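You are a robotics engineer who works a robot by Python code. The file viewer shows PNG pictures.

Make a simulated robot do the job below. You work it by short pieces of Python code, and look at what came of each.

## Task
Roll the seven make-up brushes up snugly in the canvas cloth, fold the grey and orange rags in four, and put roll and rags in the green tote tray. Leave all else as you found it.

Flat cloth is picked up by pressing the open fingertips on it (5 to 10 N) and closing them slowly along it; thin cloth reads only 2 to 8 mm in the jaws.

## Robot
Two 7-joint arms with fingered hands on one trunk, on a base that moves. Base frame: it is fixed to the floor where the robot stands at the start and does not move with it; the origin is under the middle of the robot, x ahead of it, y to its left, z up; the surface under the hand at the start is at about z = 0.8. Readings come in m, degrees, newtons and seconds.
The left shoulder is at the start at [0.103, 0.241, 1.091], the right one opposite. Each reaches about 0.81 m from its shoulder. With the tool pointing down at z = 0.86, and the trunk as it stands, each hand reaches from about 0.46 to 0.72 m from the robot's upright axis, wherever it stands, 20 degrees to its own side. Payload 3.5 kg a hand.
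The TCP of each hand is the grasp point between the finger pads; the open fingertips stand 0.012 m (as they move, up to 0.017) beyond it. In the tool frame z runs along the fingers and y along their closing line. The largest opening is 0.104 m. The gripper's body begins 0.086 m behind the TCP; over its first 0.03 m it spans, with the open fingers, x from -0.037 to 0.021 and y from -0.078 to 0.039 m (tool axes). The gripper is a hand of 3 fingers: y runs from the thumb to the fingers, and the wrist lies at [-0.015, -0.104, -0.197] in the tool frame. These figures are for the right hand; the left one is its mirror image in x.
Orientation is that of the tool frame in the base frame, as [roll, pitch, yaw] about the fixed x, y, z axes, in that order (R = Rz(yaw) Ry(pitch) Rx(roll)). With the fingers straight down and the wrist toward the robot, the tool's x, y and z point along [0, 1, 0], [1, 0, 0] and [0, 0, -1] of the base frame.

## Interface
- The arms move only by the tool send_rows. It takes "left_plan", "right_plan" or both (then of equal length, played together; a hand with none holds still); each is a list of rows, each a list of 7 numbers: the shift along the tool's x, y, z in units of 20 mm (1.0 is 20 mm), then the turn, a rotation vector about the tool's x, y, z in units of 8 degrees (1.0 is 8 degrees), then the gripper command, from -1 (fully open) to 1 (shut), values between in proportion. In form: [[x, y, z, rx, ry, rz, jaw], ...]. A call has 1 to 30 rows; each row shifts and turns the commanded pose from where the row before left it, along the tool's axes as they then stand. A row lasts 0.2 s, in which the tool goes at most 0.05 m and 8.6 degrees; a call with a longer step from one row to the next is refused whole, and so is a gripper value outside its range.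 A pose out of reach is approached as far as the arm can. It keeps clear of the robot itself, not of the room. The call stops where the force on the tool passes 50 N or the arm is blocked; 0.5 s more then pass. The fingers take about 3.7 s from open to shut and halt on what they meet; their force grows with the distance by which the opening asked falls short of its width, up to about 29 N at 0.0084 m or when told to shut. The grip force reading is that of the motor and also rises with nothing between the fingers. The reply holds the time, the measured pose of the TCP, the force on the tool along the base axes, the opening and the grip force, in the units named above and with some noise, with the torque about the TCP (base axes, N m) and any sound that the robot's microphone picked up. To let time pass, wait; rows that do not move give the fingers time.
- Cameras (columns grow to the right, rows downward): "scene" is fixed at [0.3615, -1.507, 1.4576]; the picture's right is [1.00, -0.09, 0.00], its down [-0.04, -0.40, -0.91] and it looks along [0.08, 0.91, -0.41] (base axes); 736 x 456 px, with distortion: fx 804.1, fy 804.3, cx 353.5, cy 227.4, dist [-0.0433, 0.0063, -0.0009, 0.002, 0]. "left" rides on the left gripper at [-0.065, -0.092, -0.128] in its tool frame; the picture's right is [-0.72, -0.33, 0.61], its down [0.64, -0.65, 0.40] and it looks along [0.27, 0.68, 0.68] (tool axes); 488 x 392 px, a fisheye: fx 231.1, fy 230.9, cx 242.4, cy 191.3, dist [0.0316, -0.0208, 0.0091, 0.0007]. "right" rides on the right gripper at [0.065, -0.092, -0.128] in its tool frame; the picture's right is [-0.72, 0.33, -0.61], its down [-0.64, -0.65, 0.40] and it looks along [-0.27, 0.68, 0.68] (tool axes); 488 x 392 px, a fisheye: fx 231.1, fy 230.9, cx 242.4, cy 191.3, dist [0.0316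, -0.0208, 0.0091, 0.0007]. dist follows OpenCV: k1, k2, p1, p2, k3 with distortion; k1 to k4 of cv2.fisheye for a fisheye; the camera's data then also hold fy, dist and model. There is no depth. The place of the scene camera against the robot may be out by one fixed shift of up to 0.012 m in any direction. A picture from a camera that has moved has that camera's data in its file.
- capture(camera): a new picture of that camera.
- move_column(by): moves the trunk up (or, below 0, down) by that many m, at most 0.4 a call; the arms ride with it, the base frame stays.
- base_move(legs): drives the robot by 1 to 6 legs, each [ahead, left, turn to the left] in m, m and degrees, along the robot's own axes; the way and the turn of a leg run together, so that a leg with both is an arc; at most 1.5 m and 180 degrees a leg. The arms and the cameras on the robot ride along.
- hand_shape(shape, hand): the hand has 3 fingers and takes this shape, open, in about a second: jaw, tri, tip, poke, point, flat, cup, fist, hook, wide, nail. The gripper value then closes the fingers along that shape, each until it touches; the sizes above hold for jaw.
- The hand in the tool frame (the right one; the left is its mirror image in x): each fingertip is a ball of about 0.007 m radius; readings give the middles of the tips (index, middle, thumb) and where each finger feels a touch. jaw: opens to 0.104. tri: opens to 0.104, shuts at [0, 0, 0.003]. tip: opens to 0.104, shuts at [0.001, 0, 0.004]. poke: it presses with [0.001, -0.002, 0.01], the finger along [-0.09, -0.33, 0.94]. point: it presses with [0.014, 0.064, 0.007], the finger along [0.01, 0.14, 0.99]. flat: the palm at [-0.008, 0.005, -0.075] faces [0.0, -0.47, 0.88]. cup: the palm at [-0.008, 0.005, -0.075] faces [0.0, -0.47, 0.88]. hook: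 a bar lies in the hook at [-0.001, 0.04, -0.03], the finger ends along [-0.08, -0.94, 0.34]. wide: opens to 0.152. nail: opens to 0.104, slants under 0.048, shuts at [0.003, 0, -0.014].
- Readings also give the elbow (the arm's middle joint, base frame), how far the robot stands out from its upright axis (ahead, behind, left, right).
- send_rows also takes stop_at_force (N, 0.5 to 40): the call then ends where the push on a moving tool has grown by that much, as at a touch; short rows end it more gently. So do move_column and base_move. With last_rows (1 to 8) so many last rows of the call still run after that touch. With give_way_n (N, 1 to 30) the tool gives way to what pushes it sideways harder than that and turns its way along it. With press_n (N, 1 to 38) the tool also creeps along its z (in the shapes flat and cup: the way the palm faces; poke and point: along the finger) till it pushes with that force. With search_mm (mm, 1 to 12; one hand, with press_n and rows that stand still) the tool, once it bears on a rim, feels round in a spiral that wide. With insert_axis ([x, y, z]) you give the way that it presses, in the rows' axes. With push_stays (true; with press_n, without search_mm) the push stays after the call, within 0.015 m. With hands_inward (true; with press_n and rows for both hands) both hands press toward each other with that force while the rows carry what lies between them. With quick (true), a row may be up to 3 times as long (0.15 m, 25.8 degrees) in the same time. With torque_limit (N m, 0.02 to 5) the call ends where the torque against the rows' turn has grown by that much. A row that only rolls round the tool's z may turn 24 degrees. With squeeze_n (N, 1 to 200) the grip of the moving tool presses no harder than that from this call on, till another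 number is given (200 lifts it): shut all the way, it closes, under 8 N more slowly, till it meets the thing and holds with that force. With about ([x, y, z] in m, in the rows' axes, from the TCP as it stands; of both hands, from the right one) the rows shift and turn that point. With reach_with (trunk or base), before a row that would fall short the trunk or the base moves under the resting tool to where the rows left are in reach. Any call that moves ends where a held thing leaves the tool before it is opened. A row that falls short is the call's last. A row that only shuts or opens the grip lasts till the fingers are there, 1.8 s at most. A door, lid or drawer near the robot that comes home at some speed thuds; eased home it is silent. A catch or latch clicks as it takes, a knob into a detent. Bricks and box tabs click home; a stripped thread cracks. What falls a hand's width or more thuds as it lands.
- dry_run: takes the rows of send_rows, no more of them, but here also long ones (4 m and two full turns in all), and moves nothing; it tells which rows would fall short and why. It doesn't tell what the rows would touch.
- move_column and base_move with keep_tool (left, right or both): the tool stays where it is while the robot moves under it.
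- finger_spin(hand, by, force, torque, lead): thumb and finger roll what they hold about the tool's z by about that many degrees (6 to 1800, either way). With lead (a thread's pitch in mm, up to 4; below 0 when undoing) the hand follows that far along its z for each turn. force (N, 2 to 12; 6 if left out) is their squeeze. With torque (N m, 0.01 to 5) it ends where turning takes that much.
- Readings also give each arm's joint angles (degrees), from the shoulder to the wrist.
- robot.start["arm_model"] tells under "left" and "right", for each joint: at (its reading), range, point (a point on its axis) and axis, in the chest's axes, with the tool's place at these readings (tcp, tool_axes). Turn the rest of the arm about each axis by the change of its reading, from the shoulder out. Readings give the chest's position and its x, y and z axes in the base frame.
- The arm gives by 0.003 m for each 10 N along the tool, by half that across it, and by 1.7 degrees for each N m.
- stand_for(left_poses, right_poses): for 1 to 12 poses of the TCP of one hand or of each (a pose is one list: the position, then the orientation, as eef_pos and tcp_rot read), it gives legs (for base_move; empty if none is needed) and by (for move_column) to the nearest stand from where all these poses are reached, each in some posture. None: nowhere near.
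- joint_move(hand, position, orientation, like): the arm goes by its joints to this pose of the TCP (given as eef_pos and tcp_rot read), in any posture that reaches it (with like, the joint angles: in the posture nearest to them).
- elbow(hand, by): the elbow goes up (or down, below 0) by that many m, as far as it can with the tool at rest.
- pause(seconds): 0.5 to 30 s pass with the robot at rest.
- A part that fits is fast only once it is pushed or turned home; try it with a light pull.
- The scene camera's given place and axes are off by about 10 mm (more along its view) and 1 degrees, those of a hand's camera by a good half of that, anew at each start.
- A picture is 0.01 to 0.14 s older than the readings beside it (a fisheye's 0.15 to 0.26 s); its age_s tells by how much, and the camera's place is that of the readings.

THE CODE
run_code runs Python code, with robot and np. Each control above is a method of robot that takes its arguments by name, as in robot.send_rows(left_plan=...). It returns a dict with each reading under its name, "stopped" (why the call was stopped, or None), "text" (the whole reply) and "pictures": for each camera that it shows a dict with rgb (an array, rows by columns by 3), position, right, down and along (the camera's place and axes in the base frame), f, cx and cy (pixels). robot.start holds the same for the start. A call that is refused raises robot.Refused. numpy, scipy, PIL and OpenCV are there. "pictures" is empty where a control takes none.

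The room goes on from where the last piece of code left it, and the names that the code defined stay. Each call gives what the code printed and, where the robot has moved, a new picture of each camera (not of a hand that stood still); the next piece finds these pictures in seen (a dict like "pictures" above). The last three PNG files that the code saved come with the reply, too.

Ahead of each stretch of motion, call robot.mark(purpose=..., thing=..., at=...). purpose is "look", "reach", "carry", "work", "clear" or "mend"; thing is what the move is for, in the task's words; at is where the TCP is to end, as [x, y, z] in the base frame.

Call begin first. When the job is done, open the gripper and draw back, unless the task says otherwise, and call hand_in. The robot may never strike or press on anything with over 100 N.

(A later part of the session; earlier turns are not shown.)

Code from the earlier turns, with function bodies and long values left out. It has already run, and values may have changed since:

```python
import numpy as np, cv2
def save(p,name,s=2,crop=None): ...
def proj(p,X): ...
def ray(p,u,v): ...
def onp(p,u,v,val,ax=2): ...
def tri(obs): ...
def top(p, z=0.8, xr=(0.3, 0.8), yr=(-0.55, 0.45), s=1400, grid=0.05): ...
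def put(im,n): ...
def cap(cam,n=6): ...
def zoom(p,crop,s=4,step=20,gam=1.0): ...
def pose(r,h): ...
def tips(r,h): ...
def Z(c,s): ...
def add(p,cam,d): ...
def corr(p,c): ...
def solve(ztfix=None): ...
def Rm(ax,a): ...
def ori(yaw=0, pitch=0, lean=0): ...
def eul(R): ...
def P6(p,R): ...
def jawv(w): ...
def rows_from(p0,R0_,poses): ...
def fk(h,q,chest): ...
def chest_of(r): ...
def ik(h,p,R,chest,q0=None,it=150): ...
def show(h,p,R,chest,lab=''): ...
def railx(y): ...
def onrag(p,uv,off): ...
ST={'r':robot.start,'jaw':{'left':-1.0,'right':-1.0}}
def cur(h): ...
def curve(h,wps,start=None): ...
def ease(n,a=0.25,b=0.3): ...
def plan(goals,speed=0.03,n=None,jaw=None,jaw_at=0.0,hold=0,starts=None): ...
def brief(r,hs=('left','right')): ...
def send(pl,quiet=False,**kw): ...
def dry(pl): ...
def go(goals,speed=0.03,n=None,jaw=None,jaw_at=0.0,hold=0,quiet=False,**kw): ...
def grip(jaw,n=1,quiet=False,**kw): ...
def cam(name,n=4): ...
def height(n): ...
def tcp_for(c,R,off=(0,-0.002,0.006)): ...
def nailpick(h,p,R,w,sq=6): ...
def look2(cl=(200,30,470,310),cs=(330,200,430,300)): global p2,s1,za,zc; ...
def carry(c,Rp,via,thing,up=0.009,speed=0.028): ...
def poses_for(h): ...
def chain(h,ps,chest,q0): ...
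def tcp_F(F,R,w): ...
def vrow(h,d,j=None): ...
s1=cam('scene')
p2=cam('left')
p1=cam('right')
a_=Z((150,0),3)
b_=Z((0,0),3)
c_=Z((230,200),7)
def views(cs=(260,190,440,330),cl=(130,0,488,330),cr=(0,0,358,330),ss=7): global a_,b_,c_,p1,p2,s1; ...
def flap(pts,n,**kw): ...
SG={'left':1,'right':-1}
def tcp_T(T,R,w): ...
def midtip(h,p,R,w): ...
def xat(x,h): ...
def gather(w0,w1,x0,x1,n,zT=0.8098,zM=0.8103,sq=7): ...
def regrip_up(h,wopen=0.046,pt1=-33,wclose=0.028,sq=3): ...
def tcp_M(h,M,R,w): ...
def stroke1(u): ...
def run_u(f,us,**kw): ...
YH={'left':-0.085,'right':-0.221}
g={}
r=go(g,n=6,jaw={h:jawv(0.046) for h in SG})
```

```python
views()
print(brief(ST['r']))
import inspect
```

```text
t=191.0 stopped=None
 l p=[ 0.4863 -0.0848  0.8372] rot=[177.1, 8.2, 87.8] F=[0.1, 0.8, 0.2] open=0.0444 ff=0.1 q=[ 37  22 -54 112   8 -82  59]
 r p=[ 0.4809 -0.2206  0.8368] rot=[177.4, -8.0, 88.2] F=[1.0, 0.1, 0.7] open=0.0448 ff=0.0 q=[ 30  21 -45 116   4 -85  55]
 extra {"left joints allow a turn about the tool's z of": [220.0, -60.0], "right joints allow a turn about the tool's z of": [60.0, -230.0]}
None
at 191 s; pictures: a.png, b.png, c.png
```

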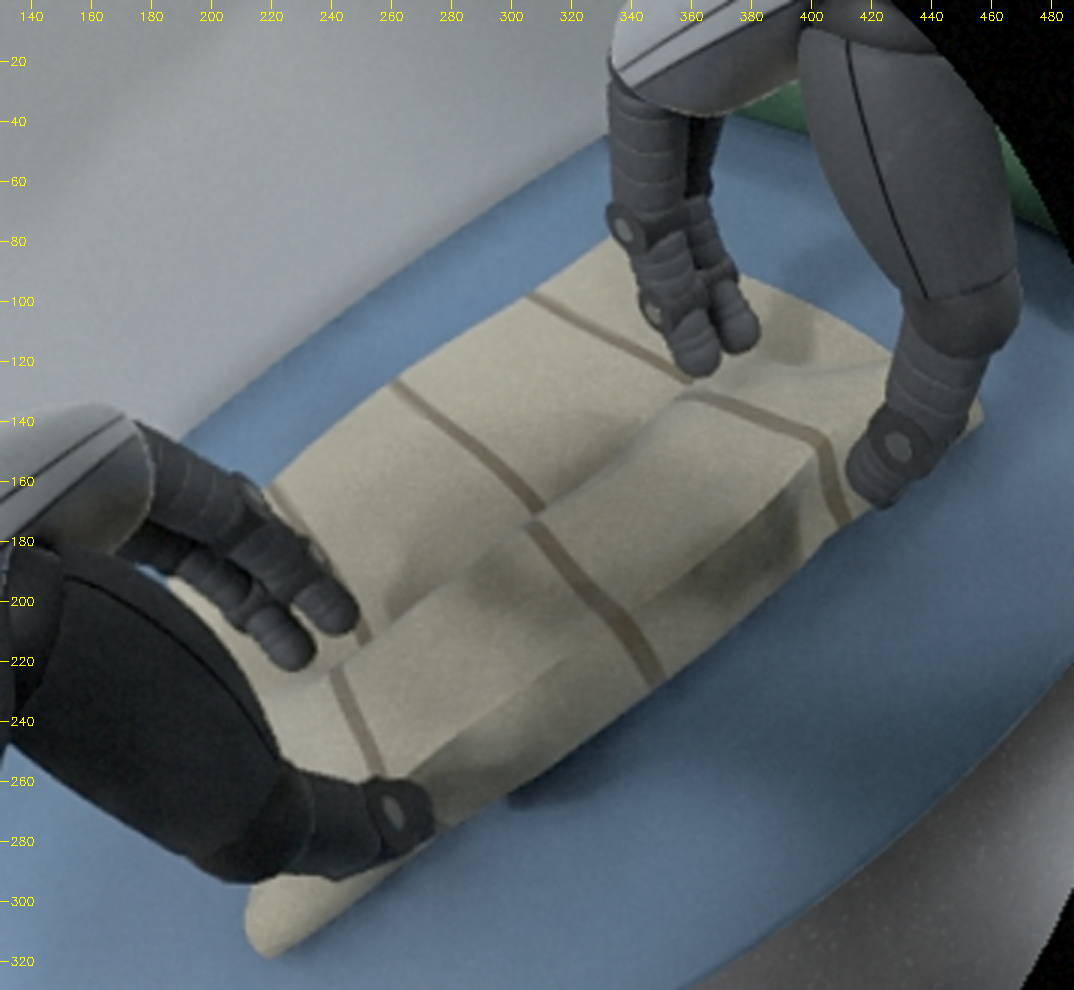

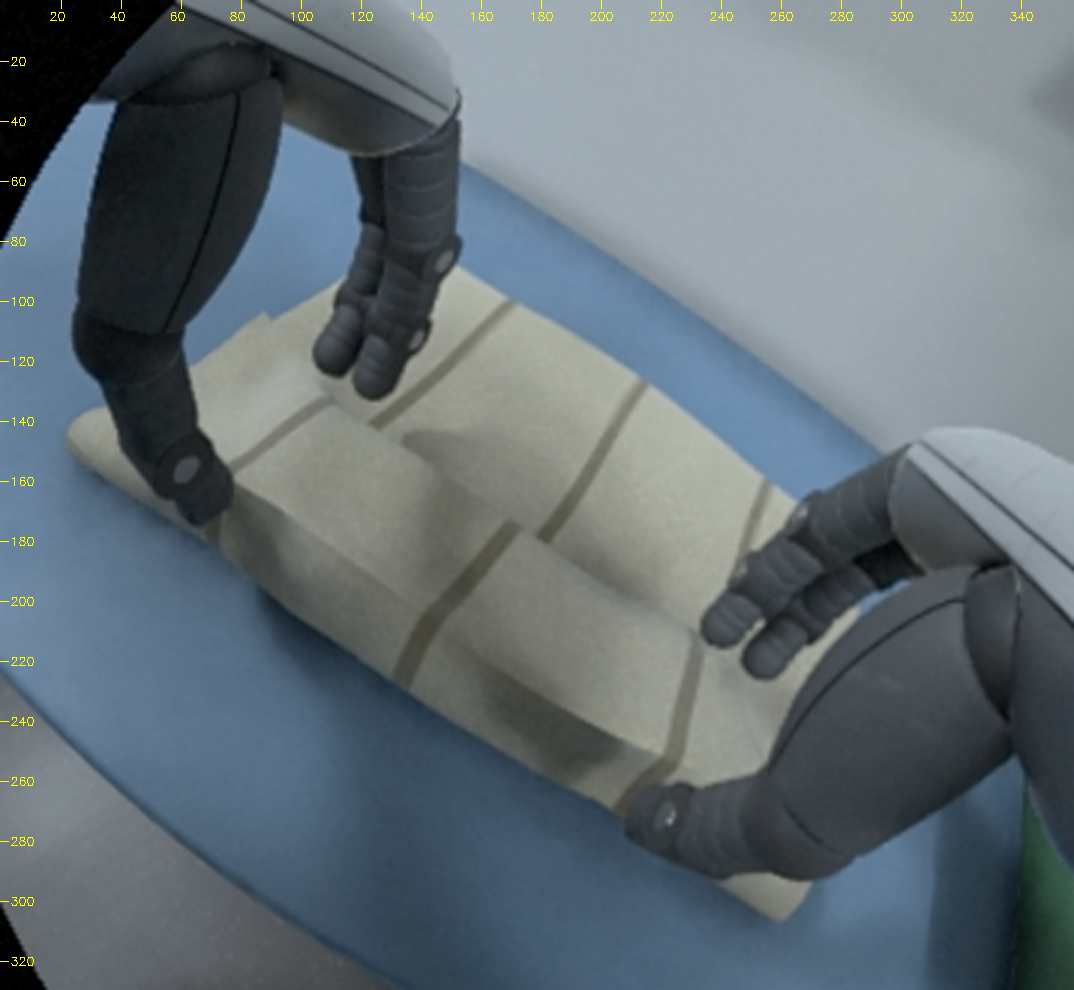

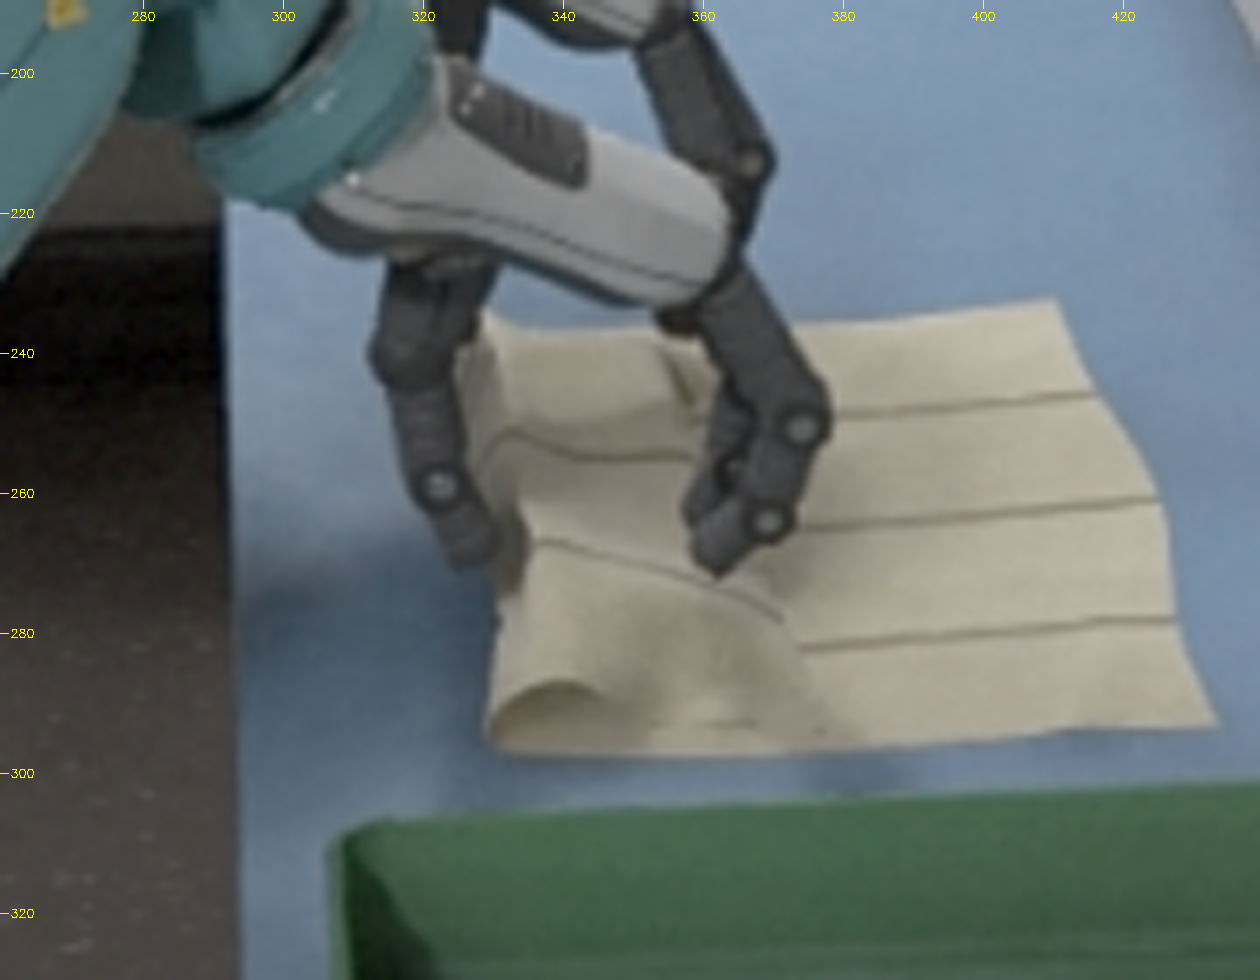

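```python
for nm,p,cv,pts in [('L',p2,a_,[(268,487),(395,380),(530,293),(610,238)]),('R',p1,b_,[(455,266),(512,301),(645,381),(770,481)]),('S',s1,c_,[(1055,299),(1091,395),(1155,498),(1172,620),(1218,724)])]:
    print(nm,[np.round(onp(p,*cv(u,v),0.802,2),4).tolist() for u,v in pts])
# flap edge at stripes
print('edge mid',tri([(p2,*a_(533,523)),(p1,*b_(512,523))]))
print('edge left stripe',tri([(p2,*a_(337,672)),(p1,*b_(325,400))]))
print('edge right stripe',tri([(p2,*a_(688,395)),(p1,*b_(695,640))]))
print('ridge mid',tri([(p2,*a_(612,615)),(p1,*b_(425,615))]))
print('ridge right',tri([(p2,*a_(818,442)),(p1,*b_(675,765))]))
print('ridge left',tri([(p2,*a_(378,775)),(p1,*b_(232,470))]))
for h in ['left','right']: print(h,tips(ST['r'],h))
print(SG,YH,ST['jaw'])
import dis
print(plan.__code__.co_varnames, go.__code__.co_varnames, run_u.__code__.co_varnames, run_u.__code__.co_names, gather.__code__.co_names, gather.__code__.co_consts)
R=ori(-2,-3,8); print(R, tcp_T(np.array([0.5,0,0.81]),R,0.036), tcp_M('left',np.array([0.5,0,0.81]),R,0.036), tcp_F(np.array([0.5,0,0.81]),R,0.036))
```

```text
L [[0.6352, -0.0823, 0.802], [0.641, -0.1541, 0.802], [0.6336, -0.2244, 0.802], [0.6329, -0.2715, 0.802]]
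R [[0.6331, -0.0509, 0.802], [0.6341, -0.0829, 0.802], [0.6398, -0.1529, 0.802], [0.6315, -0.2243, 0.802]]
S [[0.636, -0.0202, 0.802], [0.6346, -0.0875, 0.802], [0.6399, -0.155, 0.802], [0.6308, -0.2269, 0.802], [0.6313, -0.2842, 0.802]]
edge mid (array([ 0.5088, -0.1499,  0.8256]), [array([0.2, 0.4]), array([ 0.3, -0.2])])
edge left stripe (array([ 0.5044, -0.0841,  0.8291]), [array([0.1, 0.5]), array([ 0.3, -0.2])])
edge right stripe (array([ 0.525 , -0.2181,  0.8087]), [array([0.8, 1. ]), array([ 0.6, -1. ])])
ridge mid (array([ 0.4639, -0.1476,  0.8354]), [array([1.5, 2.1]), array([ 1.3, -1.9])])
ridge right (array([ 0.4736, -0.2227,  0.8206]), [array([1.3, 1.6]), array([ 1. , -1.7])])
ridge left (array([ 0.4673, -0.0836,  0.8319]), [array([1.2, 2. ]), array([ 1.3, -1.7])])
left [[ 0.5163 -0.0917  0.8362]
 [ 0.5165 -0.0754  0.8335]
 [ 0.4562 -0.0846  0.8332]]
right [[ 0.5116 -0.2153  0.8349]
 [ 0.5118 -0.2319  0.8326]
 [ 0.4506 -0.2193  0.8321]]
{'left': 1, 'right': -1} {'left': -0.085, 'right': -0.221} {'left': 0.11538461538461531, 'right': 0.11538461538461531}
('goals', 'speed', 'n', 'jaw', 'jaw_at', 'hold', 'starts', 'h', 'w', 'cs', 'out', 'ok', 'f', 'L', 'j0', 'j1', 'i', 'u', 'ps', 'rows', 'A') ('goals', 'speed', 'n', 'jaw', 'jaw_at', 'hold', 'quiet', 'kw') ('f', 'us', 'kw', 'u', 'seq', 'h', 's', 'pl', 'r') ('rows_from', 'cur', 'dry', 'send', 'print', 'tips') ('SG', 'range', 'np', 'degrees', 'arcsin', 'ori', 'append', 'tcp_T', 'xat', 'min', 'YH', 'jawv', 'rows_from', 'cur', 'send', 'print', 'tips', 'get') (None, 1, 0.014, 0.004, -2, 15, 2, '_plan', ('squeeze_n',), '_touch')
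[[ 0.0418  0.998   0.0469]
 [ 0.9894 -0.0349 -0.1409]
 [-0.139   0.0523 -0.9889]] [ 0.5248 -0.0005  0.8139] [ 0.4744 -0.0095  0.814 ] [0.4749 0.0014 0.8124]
at 191 s; pictures: none, as the robot has not moved
```

```python
XF={'left':0.6345,'right':0.632}
robot.mark(purpose='reach',thing='canvas cloth, far edge',at=[0.603,-0.153,0.812])
goals={}
for h in ['left','right']:
    p,R=cur(h)
    Rg=ori(-2,-3,8*SG[h])
    goals[h]=[(p+np.array([0.004,0,0.016]),Rg),(p+np.array([0.04,0,0.022]),Rg),(np.array([XF[h]-0.05,YH[h],0.848]),Rg),(np.array([XF[h]-0.0305,YH[h],0.823]),Rg)]
pl=plan(goals,speed=0.02,jaw={h:jawv(0.034) for h in goals})
print(len(pl['left_plan'])); d=dry(pl); print(d)
if 'every row' in d:
    send(pl); views()
```

```text
10
10 rows: every row is in reach
left fingertips at the last pose, as now bent (base frame): [[0.633, -0.092, 0.821], [0.634, -0.076, 0.819], [0.574, -0.084, 0.818]]
right fingertips at the last pose, as now bent (base frame): [[0.632, -0.215, 0.822], [0.633, -0.232, 0.82], [0.572, -0.219, 0.819]]
every row is in reach
left fingertips at the last pose, as now bent (base frame): [[0.633, -0.092, 0.821], [0.634, -0.076, 0.819], [0.574, -0.084, 0.818]]
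right fingertips at the last pose, as now bent (base frame): [[0.632, -0.215, 0.822], [0.633, -0.232, 0.82], [0.572, -0.219, 0.819]]
t=193.5 stopped=None
 l p=[ 0.6036 -0.0848  0.8227] rot=[177.2, 8.2, 87.8] F=[0.1, 0.8, 0.4] open=0.0352 ff=0.1 q=[ 48  13 -50  82  15 -67  49]
 r p=[ 0.6019 -0.2206  0.8241] rot=[176.9, -8.0, 88.8] F=[0.4, 0.0, 0.2] open=0.0337 ff=0.1 q=[ 44  13 -43  86  11 -70  47]
 extra {"left joints allow a turn about the tool's z of": [90.0, -80.0], "right joints allow a turn about the tool's z of": [90.0, -100.0]}
at 194 s; pictures: scene, right, left, a.png, b.png, c.png
```

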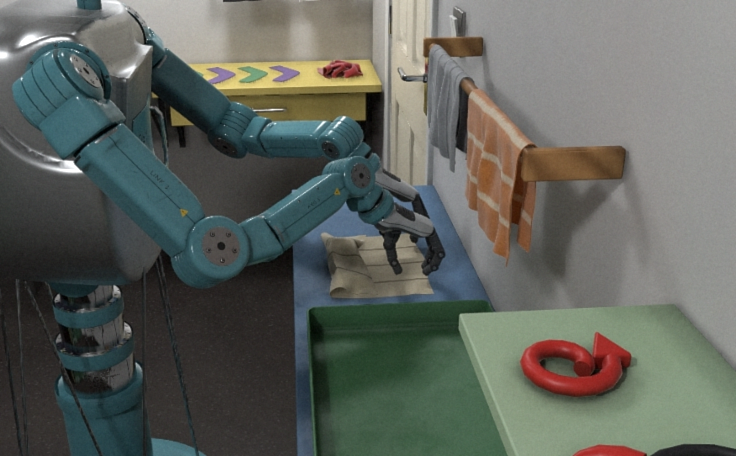

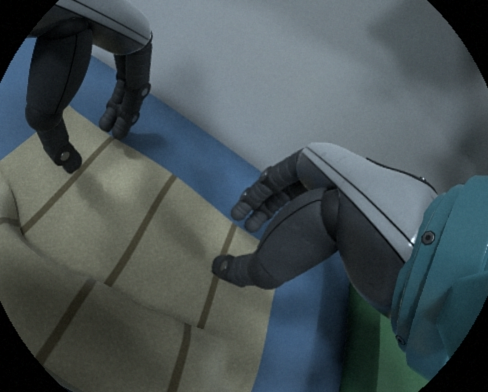

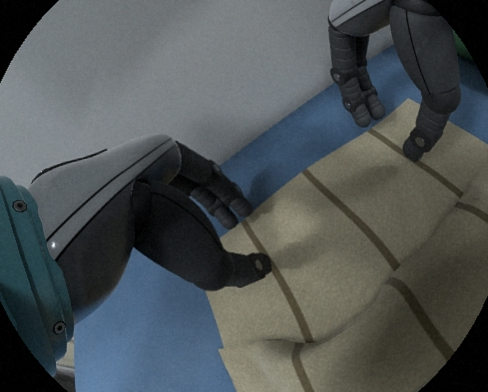

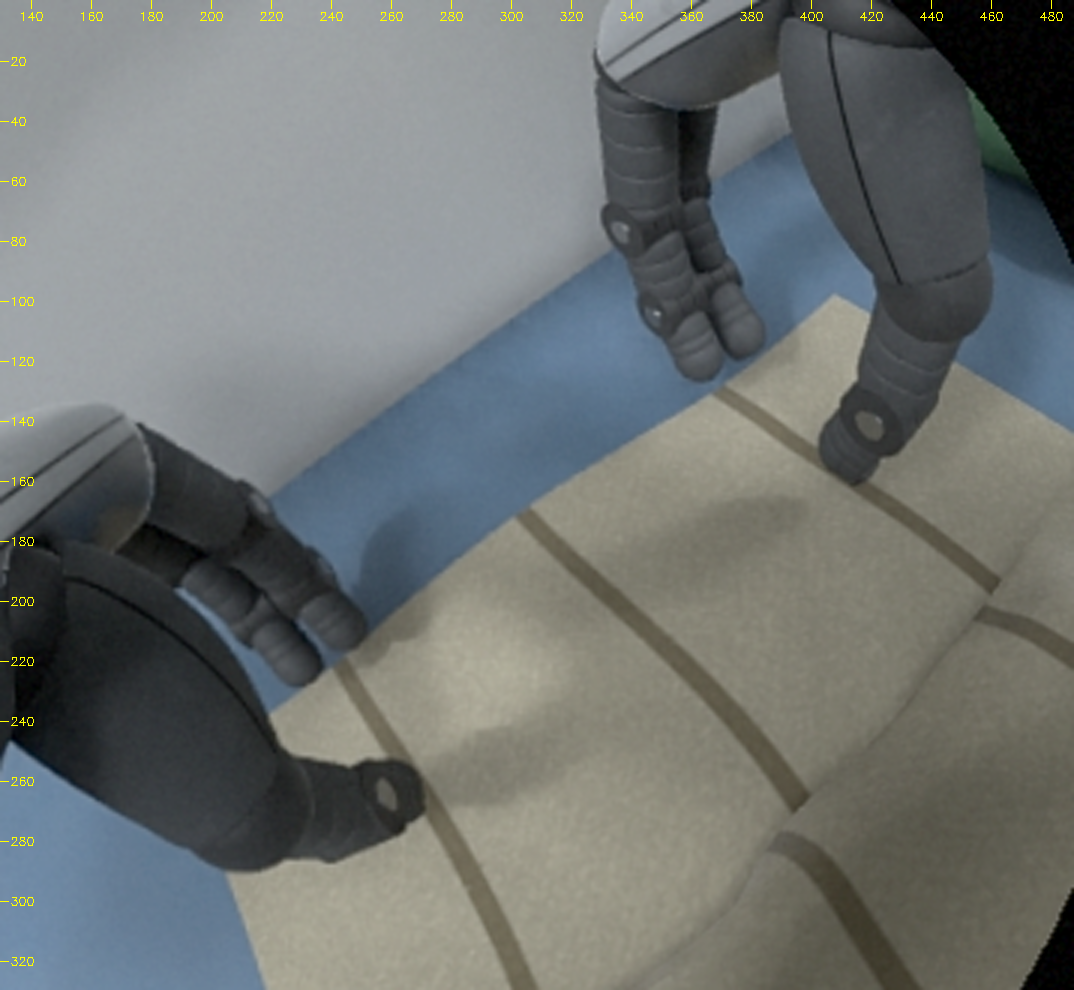

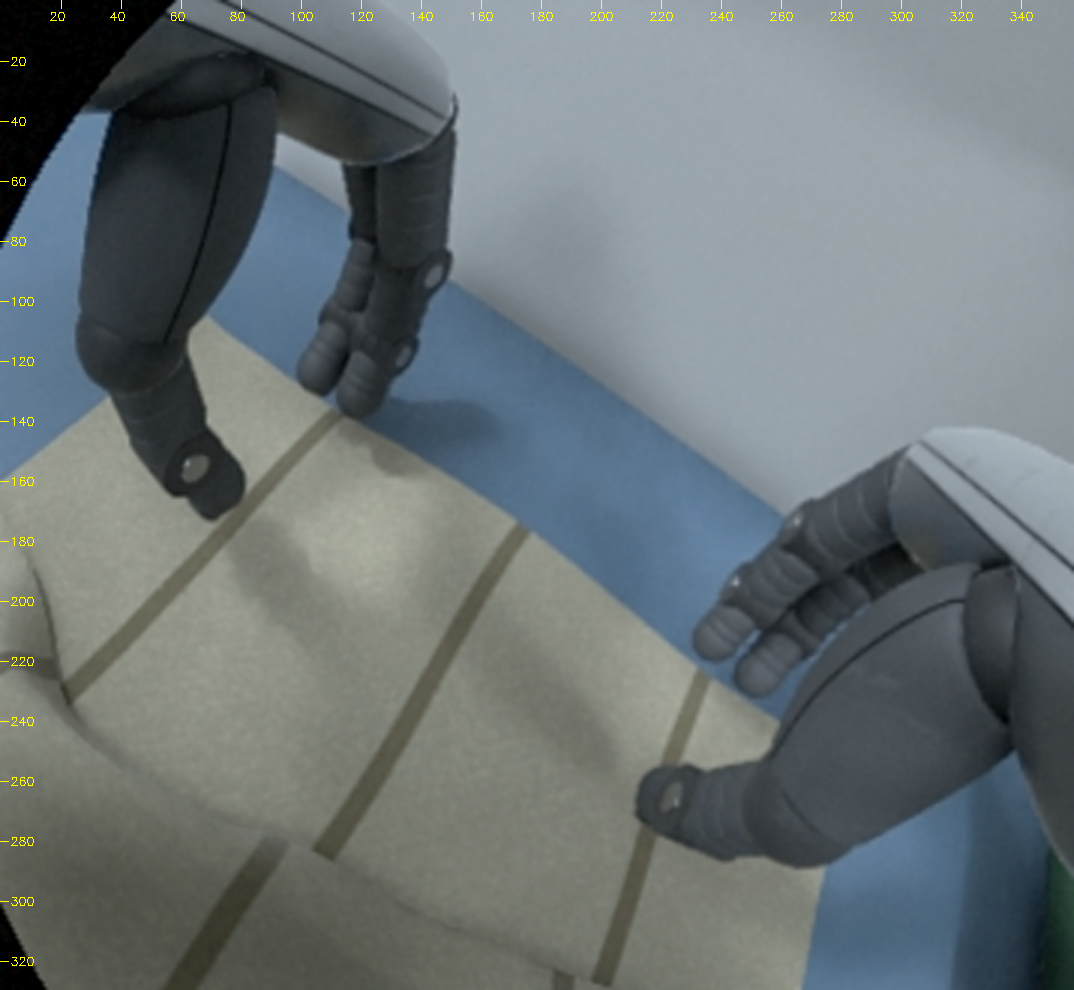

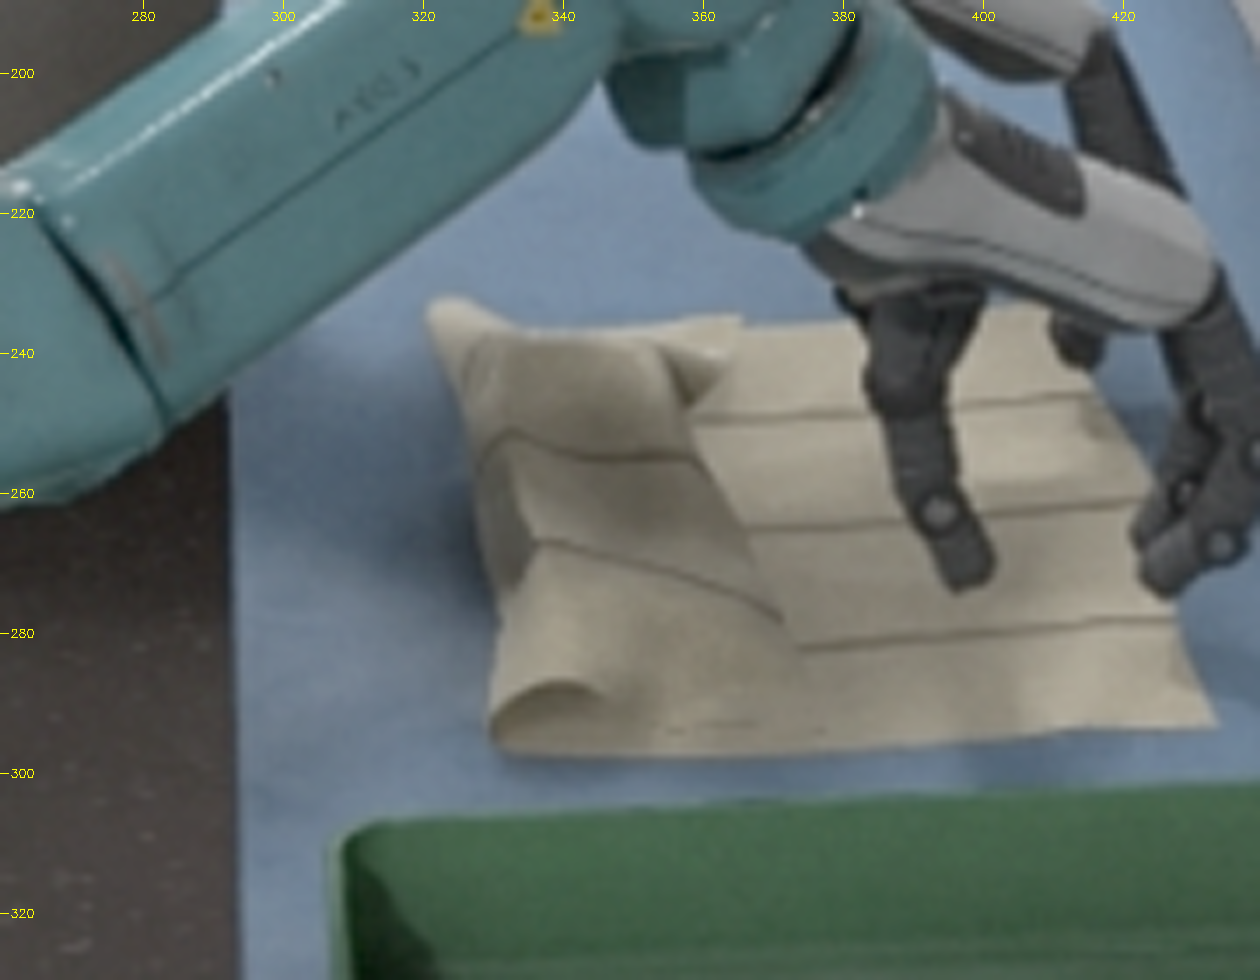

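```python
views(cs=(310,220,390,305),cl=(200,150,488,392),cr=(0,150,288,392),ss=12)
put(zoom(p2,(200,150,488,392),4,gam=0.7),'a.png'); put(zoom(p1,(0,150,288,392),4,gam=0.7),'b.png')
print(p2['position'],p1['position'])
```

```text
[ 0.5045 -0.1262  0.9533] [ 0.4983 -0.1696  0.9641]
at 194 s; pictures: c.png, a.png, b.png
```

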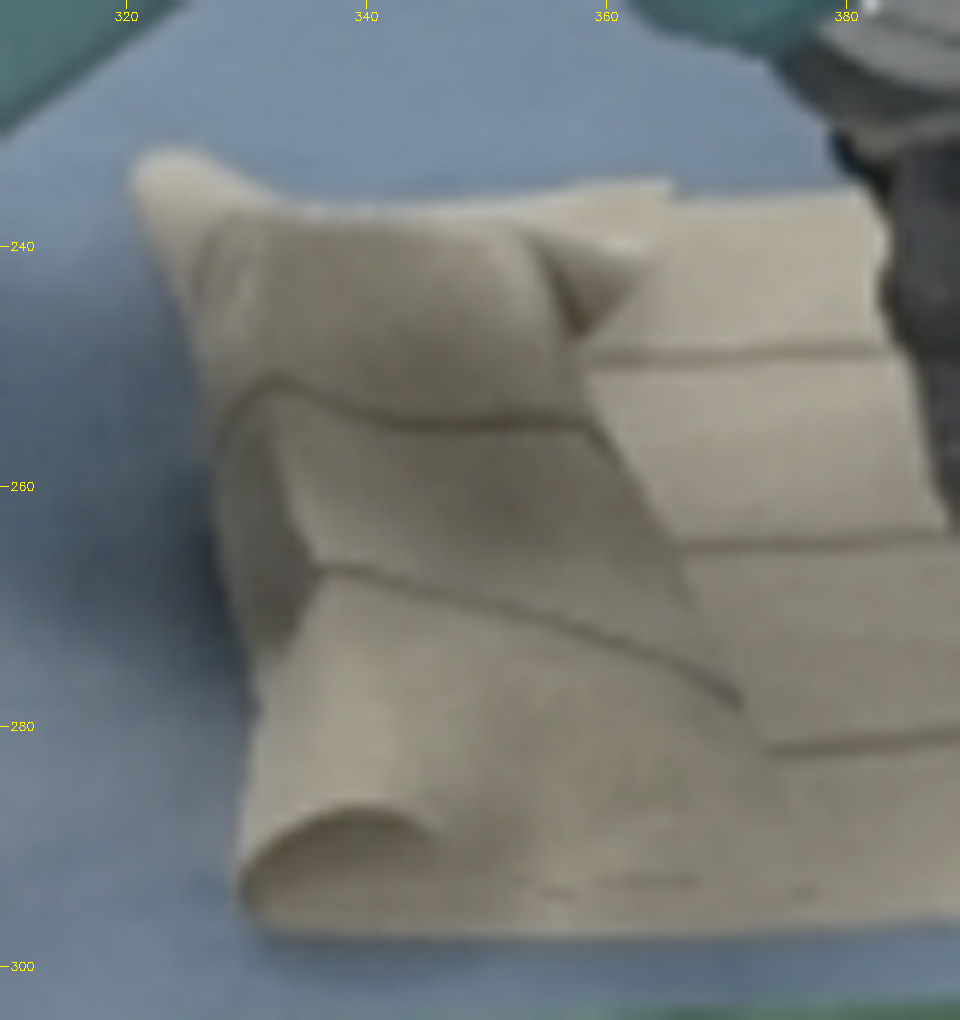

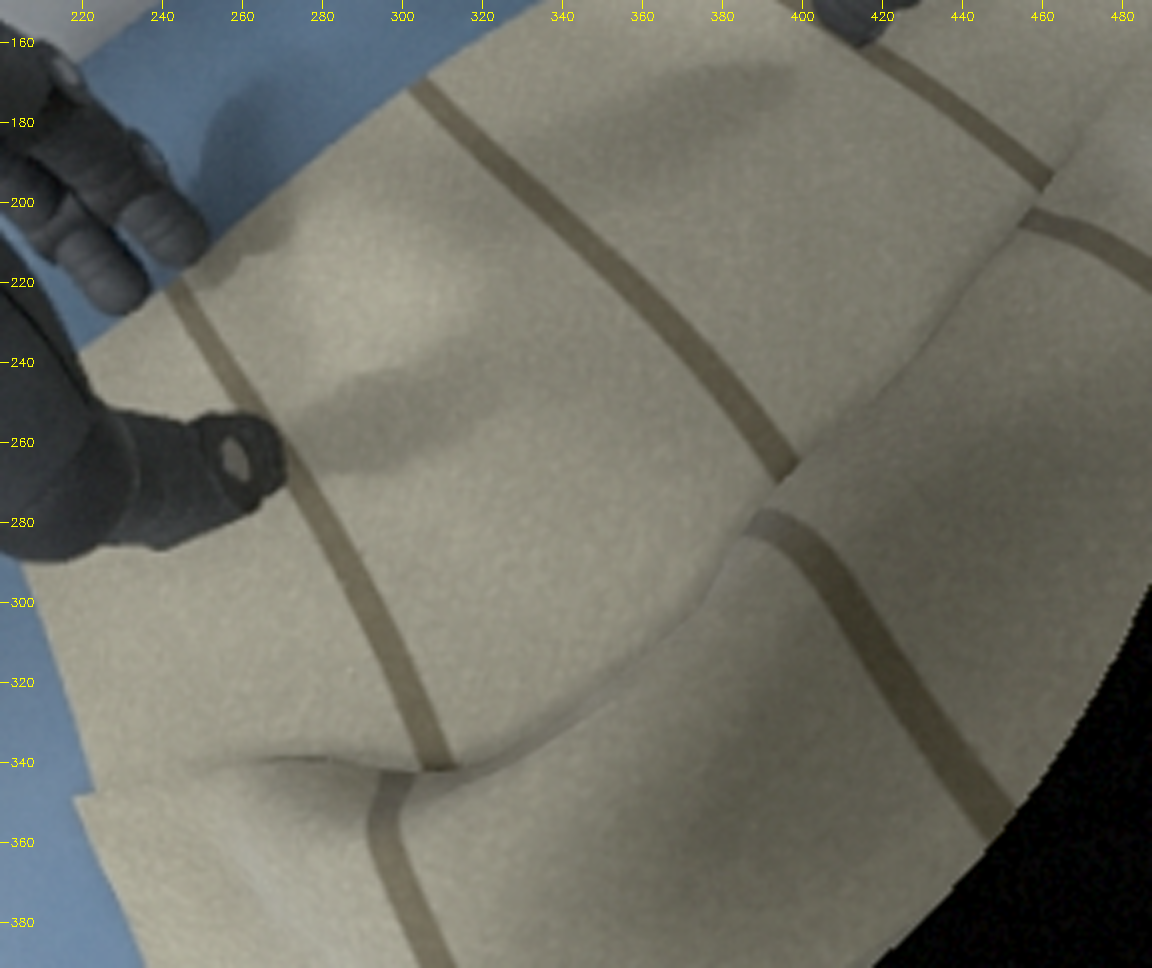

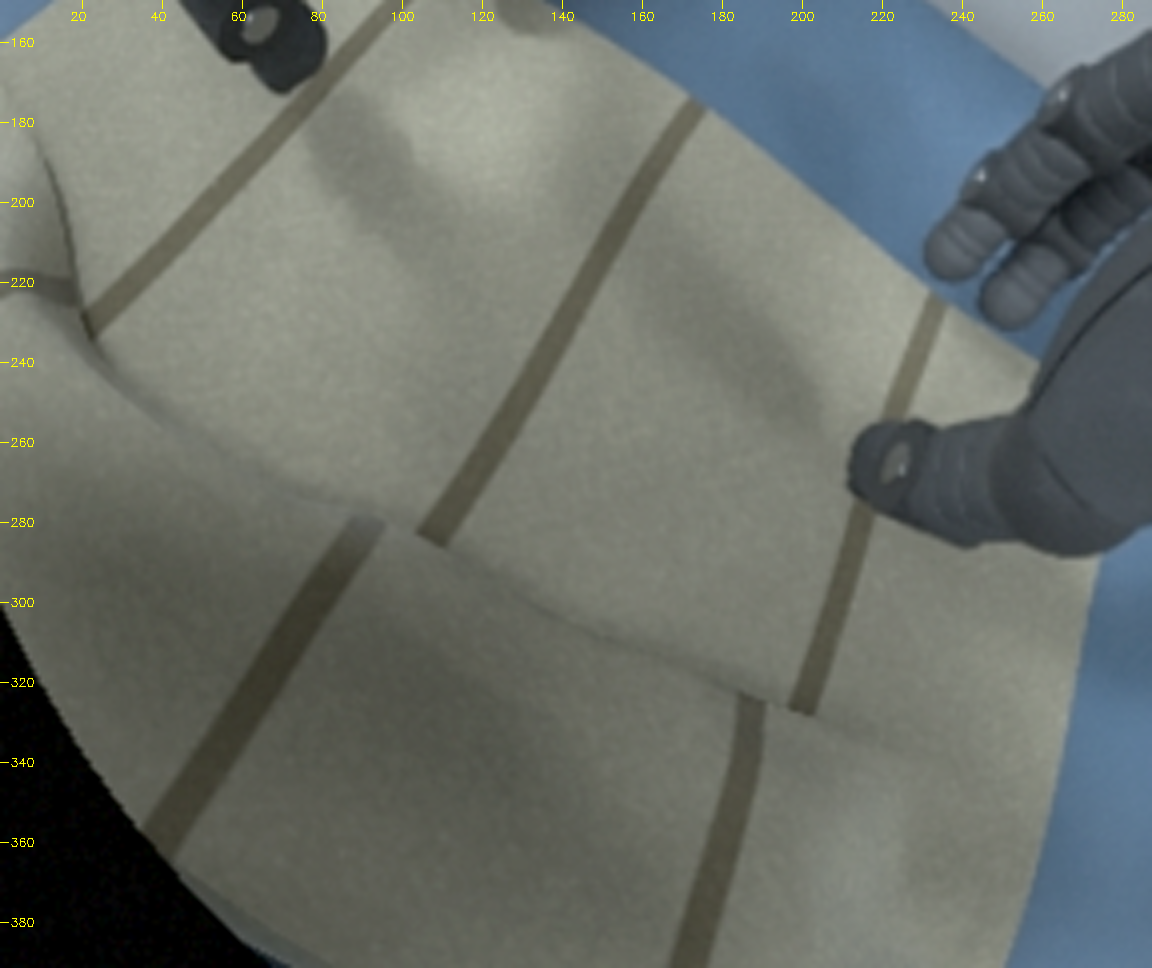

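```python
A=lambda u,v:(200+u/4-0.5+0.125,150+v/4-0.5+0.125); B=lambda u,v:(u/4-0.375,150+v/4-0.375)
print(a_(0,0),A(0,0))
for nm,ua,ub in [('mid end',(757,521),(370,521)),('right end',(1025,217),(752,697)),('left end',(400,773),(80,293)),('left bend',(383,830),(25,285))]:
    print(nm,tri([(p2,*A(*ua)),(p1,*B(*ub))]))
for nm,ua,ub in [('mid base',(788,470),(430,540)),('right base',(1047,182),(802,712)),('left base',(438,768),(92,328))]:
    print(nm,onp(p2,*A(*ua),0.802,2),onp(p1,*B(*ub),0.802,2))
# stripe profile from scene picture on planes y=const
C=lambda u,v:(310+u/12-0.458,220+v/12-0.458)
for nm,y,pts in [('mid',-0.149,[(222,440),(245,400),(275,380),(330,400),(400,423),(500,422),(585,425),(612,455)]),('right',-0.219,[(290,630),(318,570),(360,573),(450,600),(560,627),(650,660),(700,675),(742,703)]),('left',-0.082,[(195,290),(210,245),(235,215),(400,222),(500,222),(540,245),(565,290),(580,330)]),('rside',-0.28,[(240,890),(270,850),(330,812),(380,808),(430,830),(520,880),(700,880),(810,890)])]:
    print(nm,[np.round(onp(s1,*C(u,v),y,1)[[0,2]],4).tolist() for u,v in pts])
```

```text
(199.5, 149.5) (199.625, 149.625)
mid end (array([ 0.5244, -0.1474,  0.8054]), [array([0.9, 1.4]), array([ 0.9, -1.3])])
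right end (array([ 0.5318, -0.218 ,  0.8003]), [array([1. , 1.1]), array([ 0.6, -1.3])])
left end (array([ 0.5229, -0.0804,  0.8014]), [array([-0. ,  0.3]), array([ 0.2, -0.1])])
left bend (array([ 0.5151, -0.0778,  0.8131]), [array([-0.2, -0.3]), array([-0.2,  0.2])])
mid base [ 0.5293 -0.1566  0.802 ] [ 0.527  -0.1569  0.802 ]
right base [ 0.5338 -0.2254  0.802 ] [ 0.5318 -0.227   0.802 ]
left base [ 0.5208 -0.0865  0.802 ] [ 0.5196 -0.087   0.802 ]
mid [[0.4586, 0.8184], [0.4623, 0.825], [0.467, 0.8282], [0.4755, 0.8243], [0.4863, 0.8198], [0.5019, 0.8191], [0.5152, 0.8179], [0.5194, 0.8125]]
right [[0.4633, 0.8199], [0.4676, 0.8295], [0.4738, 0.8287], [0.4872, 0.8235], [0.5036, 0.8181], [0.5171, 0.8118], [0.5246, 0.8089], [0.531, 0.8038]]
left [[0.4593, 0.8136], [0.4619, 0.8214], [0.466, 0.8265], [0.4927, 0.8239], [0.5089, 0.8231], [0.5154, 0.8186], [0.5195, 0.8104], [0.5219, 0.8032]]
rside [[0.4508, 0.8093], [0.4552, 0.8155], [0.4639, 0.8211], [0.471, 0.8213], [0.4782, 0.8173], [0.4911, 0.8085], [0.5171, 0.8069], [0.533, 0.8043]]
at 194 s; pictures: none, as the robot has not moved
```

```python
robot.mark(purpose='reach',thing='canvas cloth, far edge',at=[0.588,-0.153,0.812])
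goals={}
for h in ['left','right']:
    goals[h]=[(np.array([XF[h]-0.0295,YH[h],0.8145]),ori(-2,-3,8*SG[h]))]
r=go(goals,n=2,stop_at_force=4)
pl={h+'_plan':[[0,0,0,0,0,0,ST['jaw'][h]]]*3 for h in goals}
r=send(pl,press_n=6,push_stays=True)
print(r['text'][:1500])
for h in goals: print(tips(r,h))
```

```text
t=194.4 stopped=None
 l p=[ 0.6049 -0.0849  0.8143] rot=[177.1, 7.6, 87.2] F=[0.2, 0.9, 0.6] open=0.0352 ff=0.1 q=[ 48  13 -50  80  15 -66  48]
 r p=[ 0.6021 -0.2212  0.8137] rot=[176.9, -8.0, 88.2] F=[0.6, 0.5, 0.9] open=0.0337 ff=0.1 q=[ 43  13 -43  84  10 -68  48]
 extra {"left joints allow a turn about the tool's z of": [90.0, -80.0], "right joints allow a turn about the tool's z of": [90.0, -100.0]}
t=195.6 stopped=None
 l p=[ 0.6049 -0.0858  0.8139] rot=[177.2, 7.7, 87.2] F=[-0.7, 2.0, 8.2] open=0.0337 ff=0.0 q=[ 48  12 -50  80  15 -65  48]
 r p=[ 0.602  -0.221   0.8134] rot=[176.9, -8.1, 88.3] F=[0.4, 0.3, 5.2] open=0.0340 ff=0.0 q=[ 43  13 -43  84  10 -68  48]
 extra {'left_mean force': [-0.37, 1.43, 5.3], 'left_still pressing with': 6, 'left_touch': [None, None, [0.0069, -0.0266, 0.0116]], 'right_mean force': [0.59, 0.23, 4.04], 'right_still pressing with': 6, 'right_touch': [None, None, [-0.006, -0.0274, 0.0105]], "left joints allow a turn about the tool's z of": [90.0, -80.0], "right joints allow a turn about the tool's z of": [80.0, -100.0]}
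time: 195.6
left_eef_pos: [0.6049, -0.0858, 0.8139]
left_tcp_rot: [177.2, 7.7, 87.2]
left_force: [-0.7, 2.0, 8.2]
left_mean force: [-0.37, 1.43, 5.3]
left_still pressing with: 6
left_torque: [-0.03, 0.25, -0.08]
left_opening: 0.0337
left_finger_force: 0.0
left_shape: jaw
left_fingertips: [[-0.0063, 0.0242, 0.0038], [0.0108, 0.0239, 0.0039], [0.0008, -0.0245, 0.0027]]
left_touch: [-, -, [0.0069, -0.0266, 0.0116]]
left_joint angles: [48.4, 12.4, -50.2, 79.7, 14.9, -65.3, 48.3]
left_elbow: [0.284, 0.145, 0.98]
right_eef_pos: [0.602, -0.221, 0.8134]
right_tcp_rot: [176.9, -8.1, 88.3]
right_force: [0.4, 0.3, 5.2]
right_mean force: [0.59, 0.23, 4.04]
right_still pressing with: 6
right_torque: [-0.14, 0.28, 0.01]
right_opening: 0.034
right_finger_force: 0.0
right_shape: jaw
right_fingertips: [[0.0054, 0.0246, 0.0044], [-0.0107, 0.0237, 0.0043], [-0.0003, -0.0251, 0.003]]
right_touch: [-, -, [-0.006, -0.0274, 0.0105]]
right_joint angles: [43.2, 13.0, -43.1, 83.8, 10.3, -68.0, 47.5]
right_elbow: [0.267, -0.429, 0.965]
left joints allow a turn about the tool's z of: [90.0, -80.0]
right joints allow a turn about the tool's z of: [80.0, -100.0]
trunk travel left (down, up): [-0.292, 0.462]
robot x, y, heading: [0.0061, -0.1416, -0.2]
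stands out: [0.66, 0.24, 0.36, 0.36]
chest position: [0.0547, -0.1397, 1.198]
chest axes: [[0.9911, 0.0018, -0.1329], [-0.0018, 1.0, -0.0001], [0.1329, 0.0003, 0.9911]]
[[ 0.6289 -0.0936  0.8122]
 [ 0.6294 -0.0767  0.8097]
 [ 0.5806 -0.0843  0.8099]]
[[ 0.627  -0.216   0.8111]
 [ 0.6256 -0.2319  0.8089]
 [ 0.5771 -0.2199  0.809 ]]
at 196 s; pictures: scene, right, left
```

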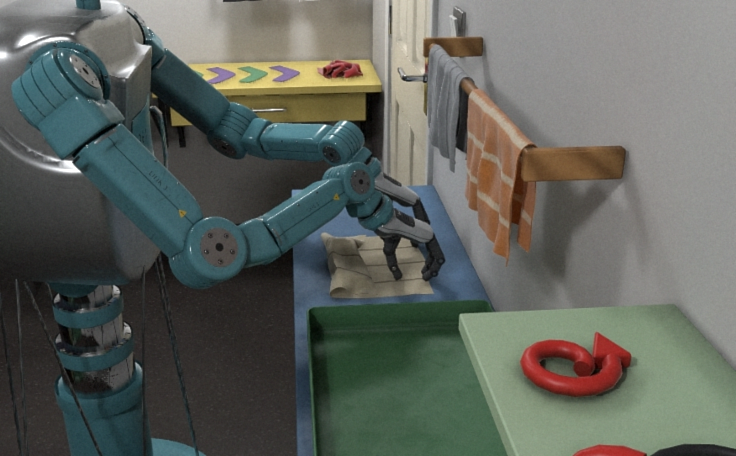

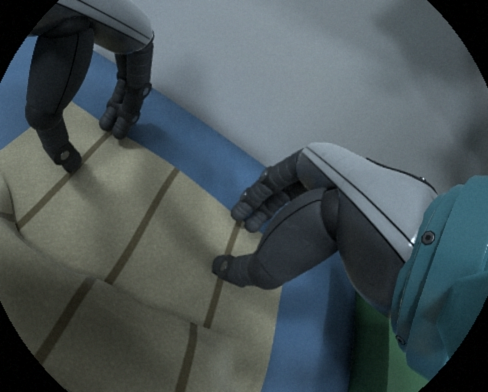

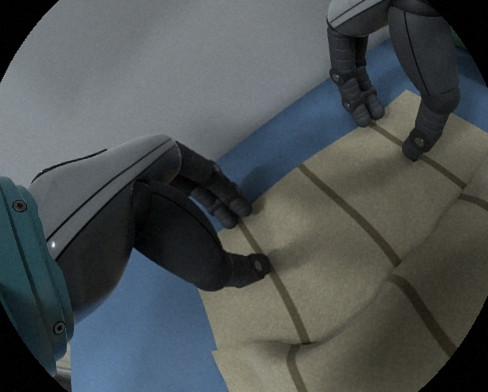

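```python
robot.mark(purpose='work',thing='canvas cloth, pinch the far edge',at=[0.588,-0.153,0.812])
pl={}
for h in ['left','right']:
    p,R=cur(h)
    T=p+R@np.array([0,-0.025,0.003])
    seq=[]
    for pit,w,j in [(0.8,0.034,ST['jaw'][h]),(0.8,0.034,ST['jaw'][h]),(1.2,0.030,1),(1.8,0.024,1),(2.6,0.019,1),(3.6,0.013,1),(4.8,0.008,1),(5.5,0.005,1),(5.5,0.005,1),(5.5,0.005,1)]:
        Rg=ori(-2,pit,8*SG[h])
        seq.append((T-Rg@np.array([0,-(w/2+0.008),0.003]),Rg,j))
    pl[h+'_plan']=rows_from(p,R,seq)
r=send(pl,press_n=6,squeeze_n=12)
views(cs=(310,200,450,310),ss=8)
for h in ['left','right']: print(tips(r,h))
```

```text
t=198.1 stopped=None
 l p=[ 0.5916 -0.0857  0.8126] rot=[-174.9, 7.8, 88.9] F=[1.0, -0.4, 4.6] open=0.0000 ff=11.9 q=[ 50  11 -49  77  21 -72  46]
 r p=[ 0.589  -0.2198  0.8126] rot=[-174.8, -8.0, 87.3] F=[2.3, 1.0, 6.3] open=0.0000 ff=6.7 q=[ 46  12 -42  81  17 -75  44]
 extra {'left_mean force': [1.43, 0.12, 4.91], 'right_mean force': [2.12, 0.86, 5.57], "left joints allow a turn about the tool's z of": [80.0, -70.0], "right joints allow a turn about the tool's z of": [80.0, -90.0]}
Traceback (most recent call last):
  File "code66", line 12, in <module>
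    views(cs=(310,200,450,310),ss=8)
    ~~~~~^^^^^^^^^^^^^^^^^^^^^^^^^^^
  File "code48", line 17, in views
    s1=cam('scene');p2=cam('left');p1=cam('right');a_=Z(cl[:2],3);b_=Z(cr[:2],3);c_=Z(cs[:2],ss)
  File "code10", line 54, in cam
    def cam(name,n=4): return corr(cap(name,n),C[name])
                                               ~^^^^^^
TypeError: 'function' object is not subscriptable
at 198 s; pictures: scene, right, left
```

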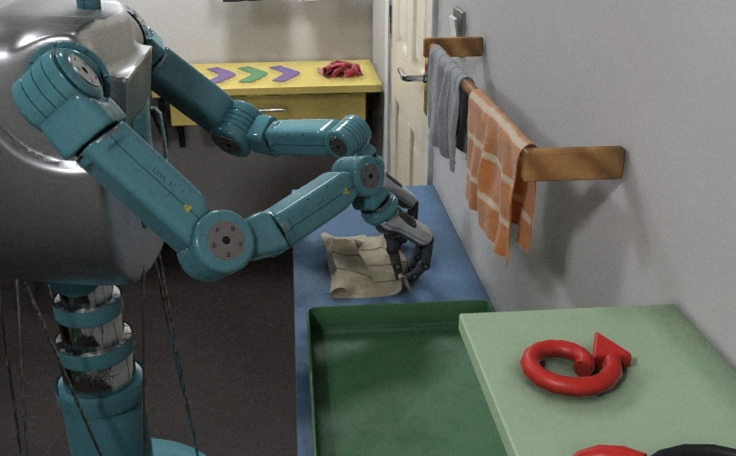

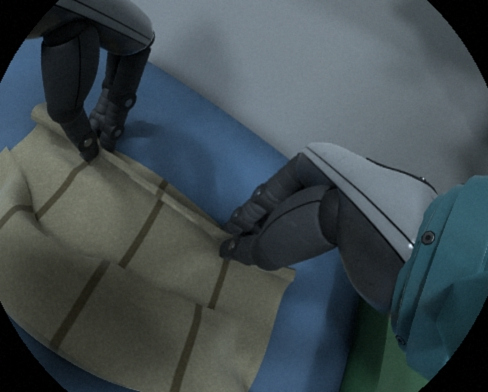

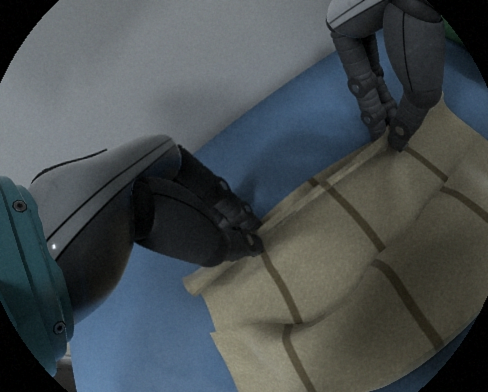

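```python
import types
g=globals()
print([k for k in g if not k.startswith('_')])
for k,f in list(g.items()):
    if isinstance(f,types.FunctionType):
        nm=set(f.__code__.co_names)
        for c in f.__code__.co_consts:
            if isinstance(c,types.CodeType): nm|=set(c.co_names)
        u=nm&{'A','B','C','T','R','p','d','r','h','pl','seq','w','j','pit','Rg','goals','XF','nm','cv','pts','y','f','g','k','u','c'}
        if u: print(k,u)
dis.dis(corr)
```

```text
['robot', 'np', 'seen', 'cv2', 'Image', 'k', 'v', 'save', 'P0', 'Rot', 'proj', 'ray', 'onp', 'tri', 'top', 'put', 'n', 'S', 'Rr', 'L', 'cap', 'zoom', 'pose', 'tips', 'h', 'c', 'least_squares', 'Z', 'ra', 'rb', 'lc', 'sb', 't3', 'OBS', 'Rt_r', 'Rt_l', 'add', 'KNOWN', 'X', 'corr', 'CAMS', 'height', 'solve', 'C', 'zt', 'res', 'o', 'r_', 'Sc', 'Rc', 'Lc', 'sa', 'rc', 'xw', 'pt', 'time', 'datetime', 'Slerp', 'R0', 'Rm', 'ori', 'eul', 'P6', 'last', 'jawv', 'rows_from', 'Lp', 'Rp', 'a', 'AM', 'fk', 'chest_of', 'ch0', 'ik', 'show', 'dx', 'dy', 'ch', 'railx', 'onrag', 'off', 'y', 'PchipInterpolator', 'ST', 'cur', 'curve', 'ease', 'plan', 'brief', 'send', 'dry', 'go', 'grip', 'cam', 'Rpk', 'pl', 't0', 'r', 'p1', 'raw', 'tp', 'p', 'R', 's1', 'YAW', 'Pc', 'z', 'Rg', 'ps', 'N', 'i', 'u', 'w', 'fy', 'pitch', 'pg', 'Rg_', 'tcp_for', 'tgt', 'za', 'zc', 'gt', 'ge', 'gf', 'pe', 'p2', 'OFF', 'nailpick', 'OFFN', 'look2', 'ye', 'd', 'dyaw', 'Rn', 'carry', 't', 'ang', 'OW', 'bx', 'by', 'poses_for', 'chain', 'qa', 'qb', 'e', 'tR', 'pts', 'tcp_F', 'RA', 'yl', 'yr', 'seq', 'rows', 'p0', 'R0r', 'p1_', 'F0', 'vrow', 'a_', 'b_', 'c_', 'xT', 'T0', 'ws', 'D', 'tx', 'F', 'views', 'PP', 'xm', 'flap', 'g', 'sg', 'SG', 'tcp_T', 'midtip', 'YH', 'xat', 'pT', 'gather', 'regrip_up', 'tcp_M', 'stroke1', 'run_u', 'R2', 'inspect', 'f', 'nm', 'cv',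 'dis', 'XF', 'goals', 'A', 'B', 'ua', 'ub', 'T', 'pit', 'j', 'types']
tips {'T'}
corr {'T'}
rows_from {'T'}
fk {'T'}
chest_of {'T'}
ik {'T'}
curve {'T'}
cam {'C'}
vrow {'T'}
 15           RESUME                   0

 16           LOAD_GLOBAL              0 (np)
              LOAD_ATTR                3 (stack + NULL|self)
              LOAD_FAST                0 (p)
              LOAD_CONST               1 ('right')
              BINARY_SUBSCR
              LOAD_FAST                0 (p)
              LOAD_CONST               2 ('down')
              BINARY_SUBSCR
              LOAD_FAST                0 (p)
              LOAD_CONST               3 ('along')
              BINARY_SUBSCR
              BUILD_LIST               3
              LOAD_CONST               4 (1)
              CALL                     2
              STORE_FAST               2 (M)

 17           LOAD_FAST                2 (M)
              LOAD_GLOBAL              4 (Rot)
              LOAD_ATTR                7 (from_rotvec + NULL|self)
              LOAD_FAST                1 (c)
              LOAD_CONST               5 (3)
              LOAD_CONST               0 (None)
              BINARY_SLICE
              CALL                     1
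              LOAD_ATTR                9 (as_matrix + NULL|self)
              CALL                     0
              BINARY_OP                4 (@)
              STORE_FAST               3 (M2)

 18           LOAD_GLOBAL             11 (dict + NULL)
              LOAD_FAST                0 (p)
              CALL                     1
              STORE_FAST_LOAD_FAST    64 (q, p)
              LOAD_CONST               6 ('position')
              BINARY_SUBSCR
              LOAD_FAST_LOAD_FAST     33 (M, c)
              LOAD_CONST               0 (None)
              LOAD_CONST               5 (3)
              BINARY_SLICE
              BINARY_OP                4 (@)
              BINARY_OP                0 (+)
              LOAD_FAST                4 (q)
              LOAD_CONST               6 ('position')
              STORE_SUBSCR
              LOAD_FAST                3 (M2)
              LOAD_ATTR               12 (T)
              UNPACK_SEQUENCE          3
              LOAD_FAST                4 (q)
              LOAD_CONST               1 ('right')
              STORE_SUBSCR
              LOAD_FAST                4 (q)
              LOAD_CONST               2 ('down')
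              STORE_SUBSCR
              LOAD_FAST                4 (q)
              LOAD_CONST               3 ('along')
              STORE_SUBSCR
              LOAD_FAST                4 (q)
              RETURN_VALUE
at 198 s; pictures: none, as the robot has not moved
```

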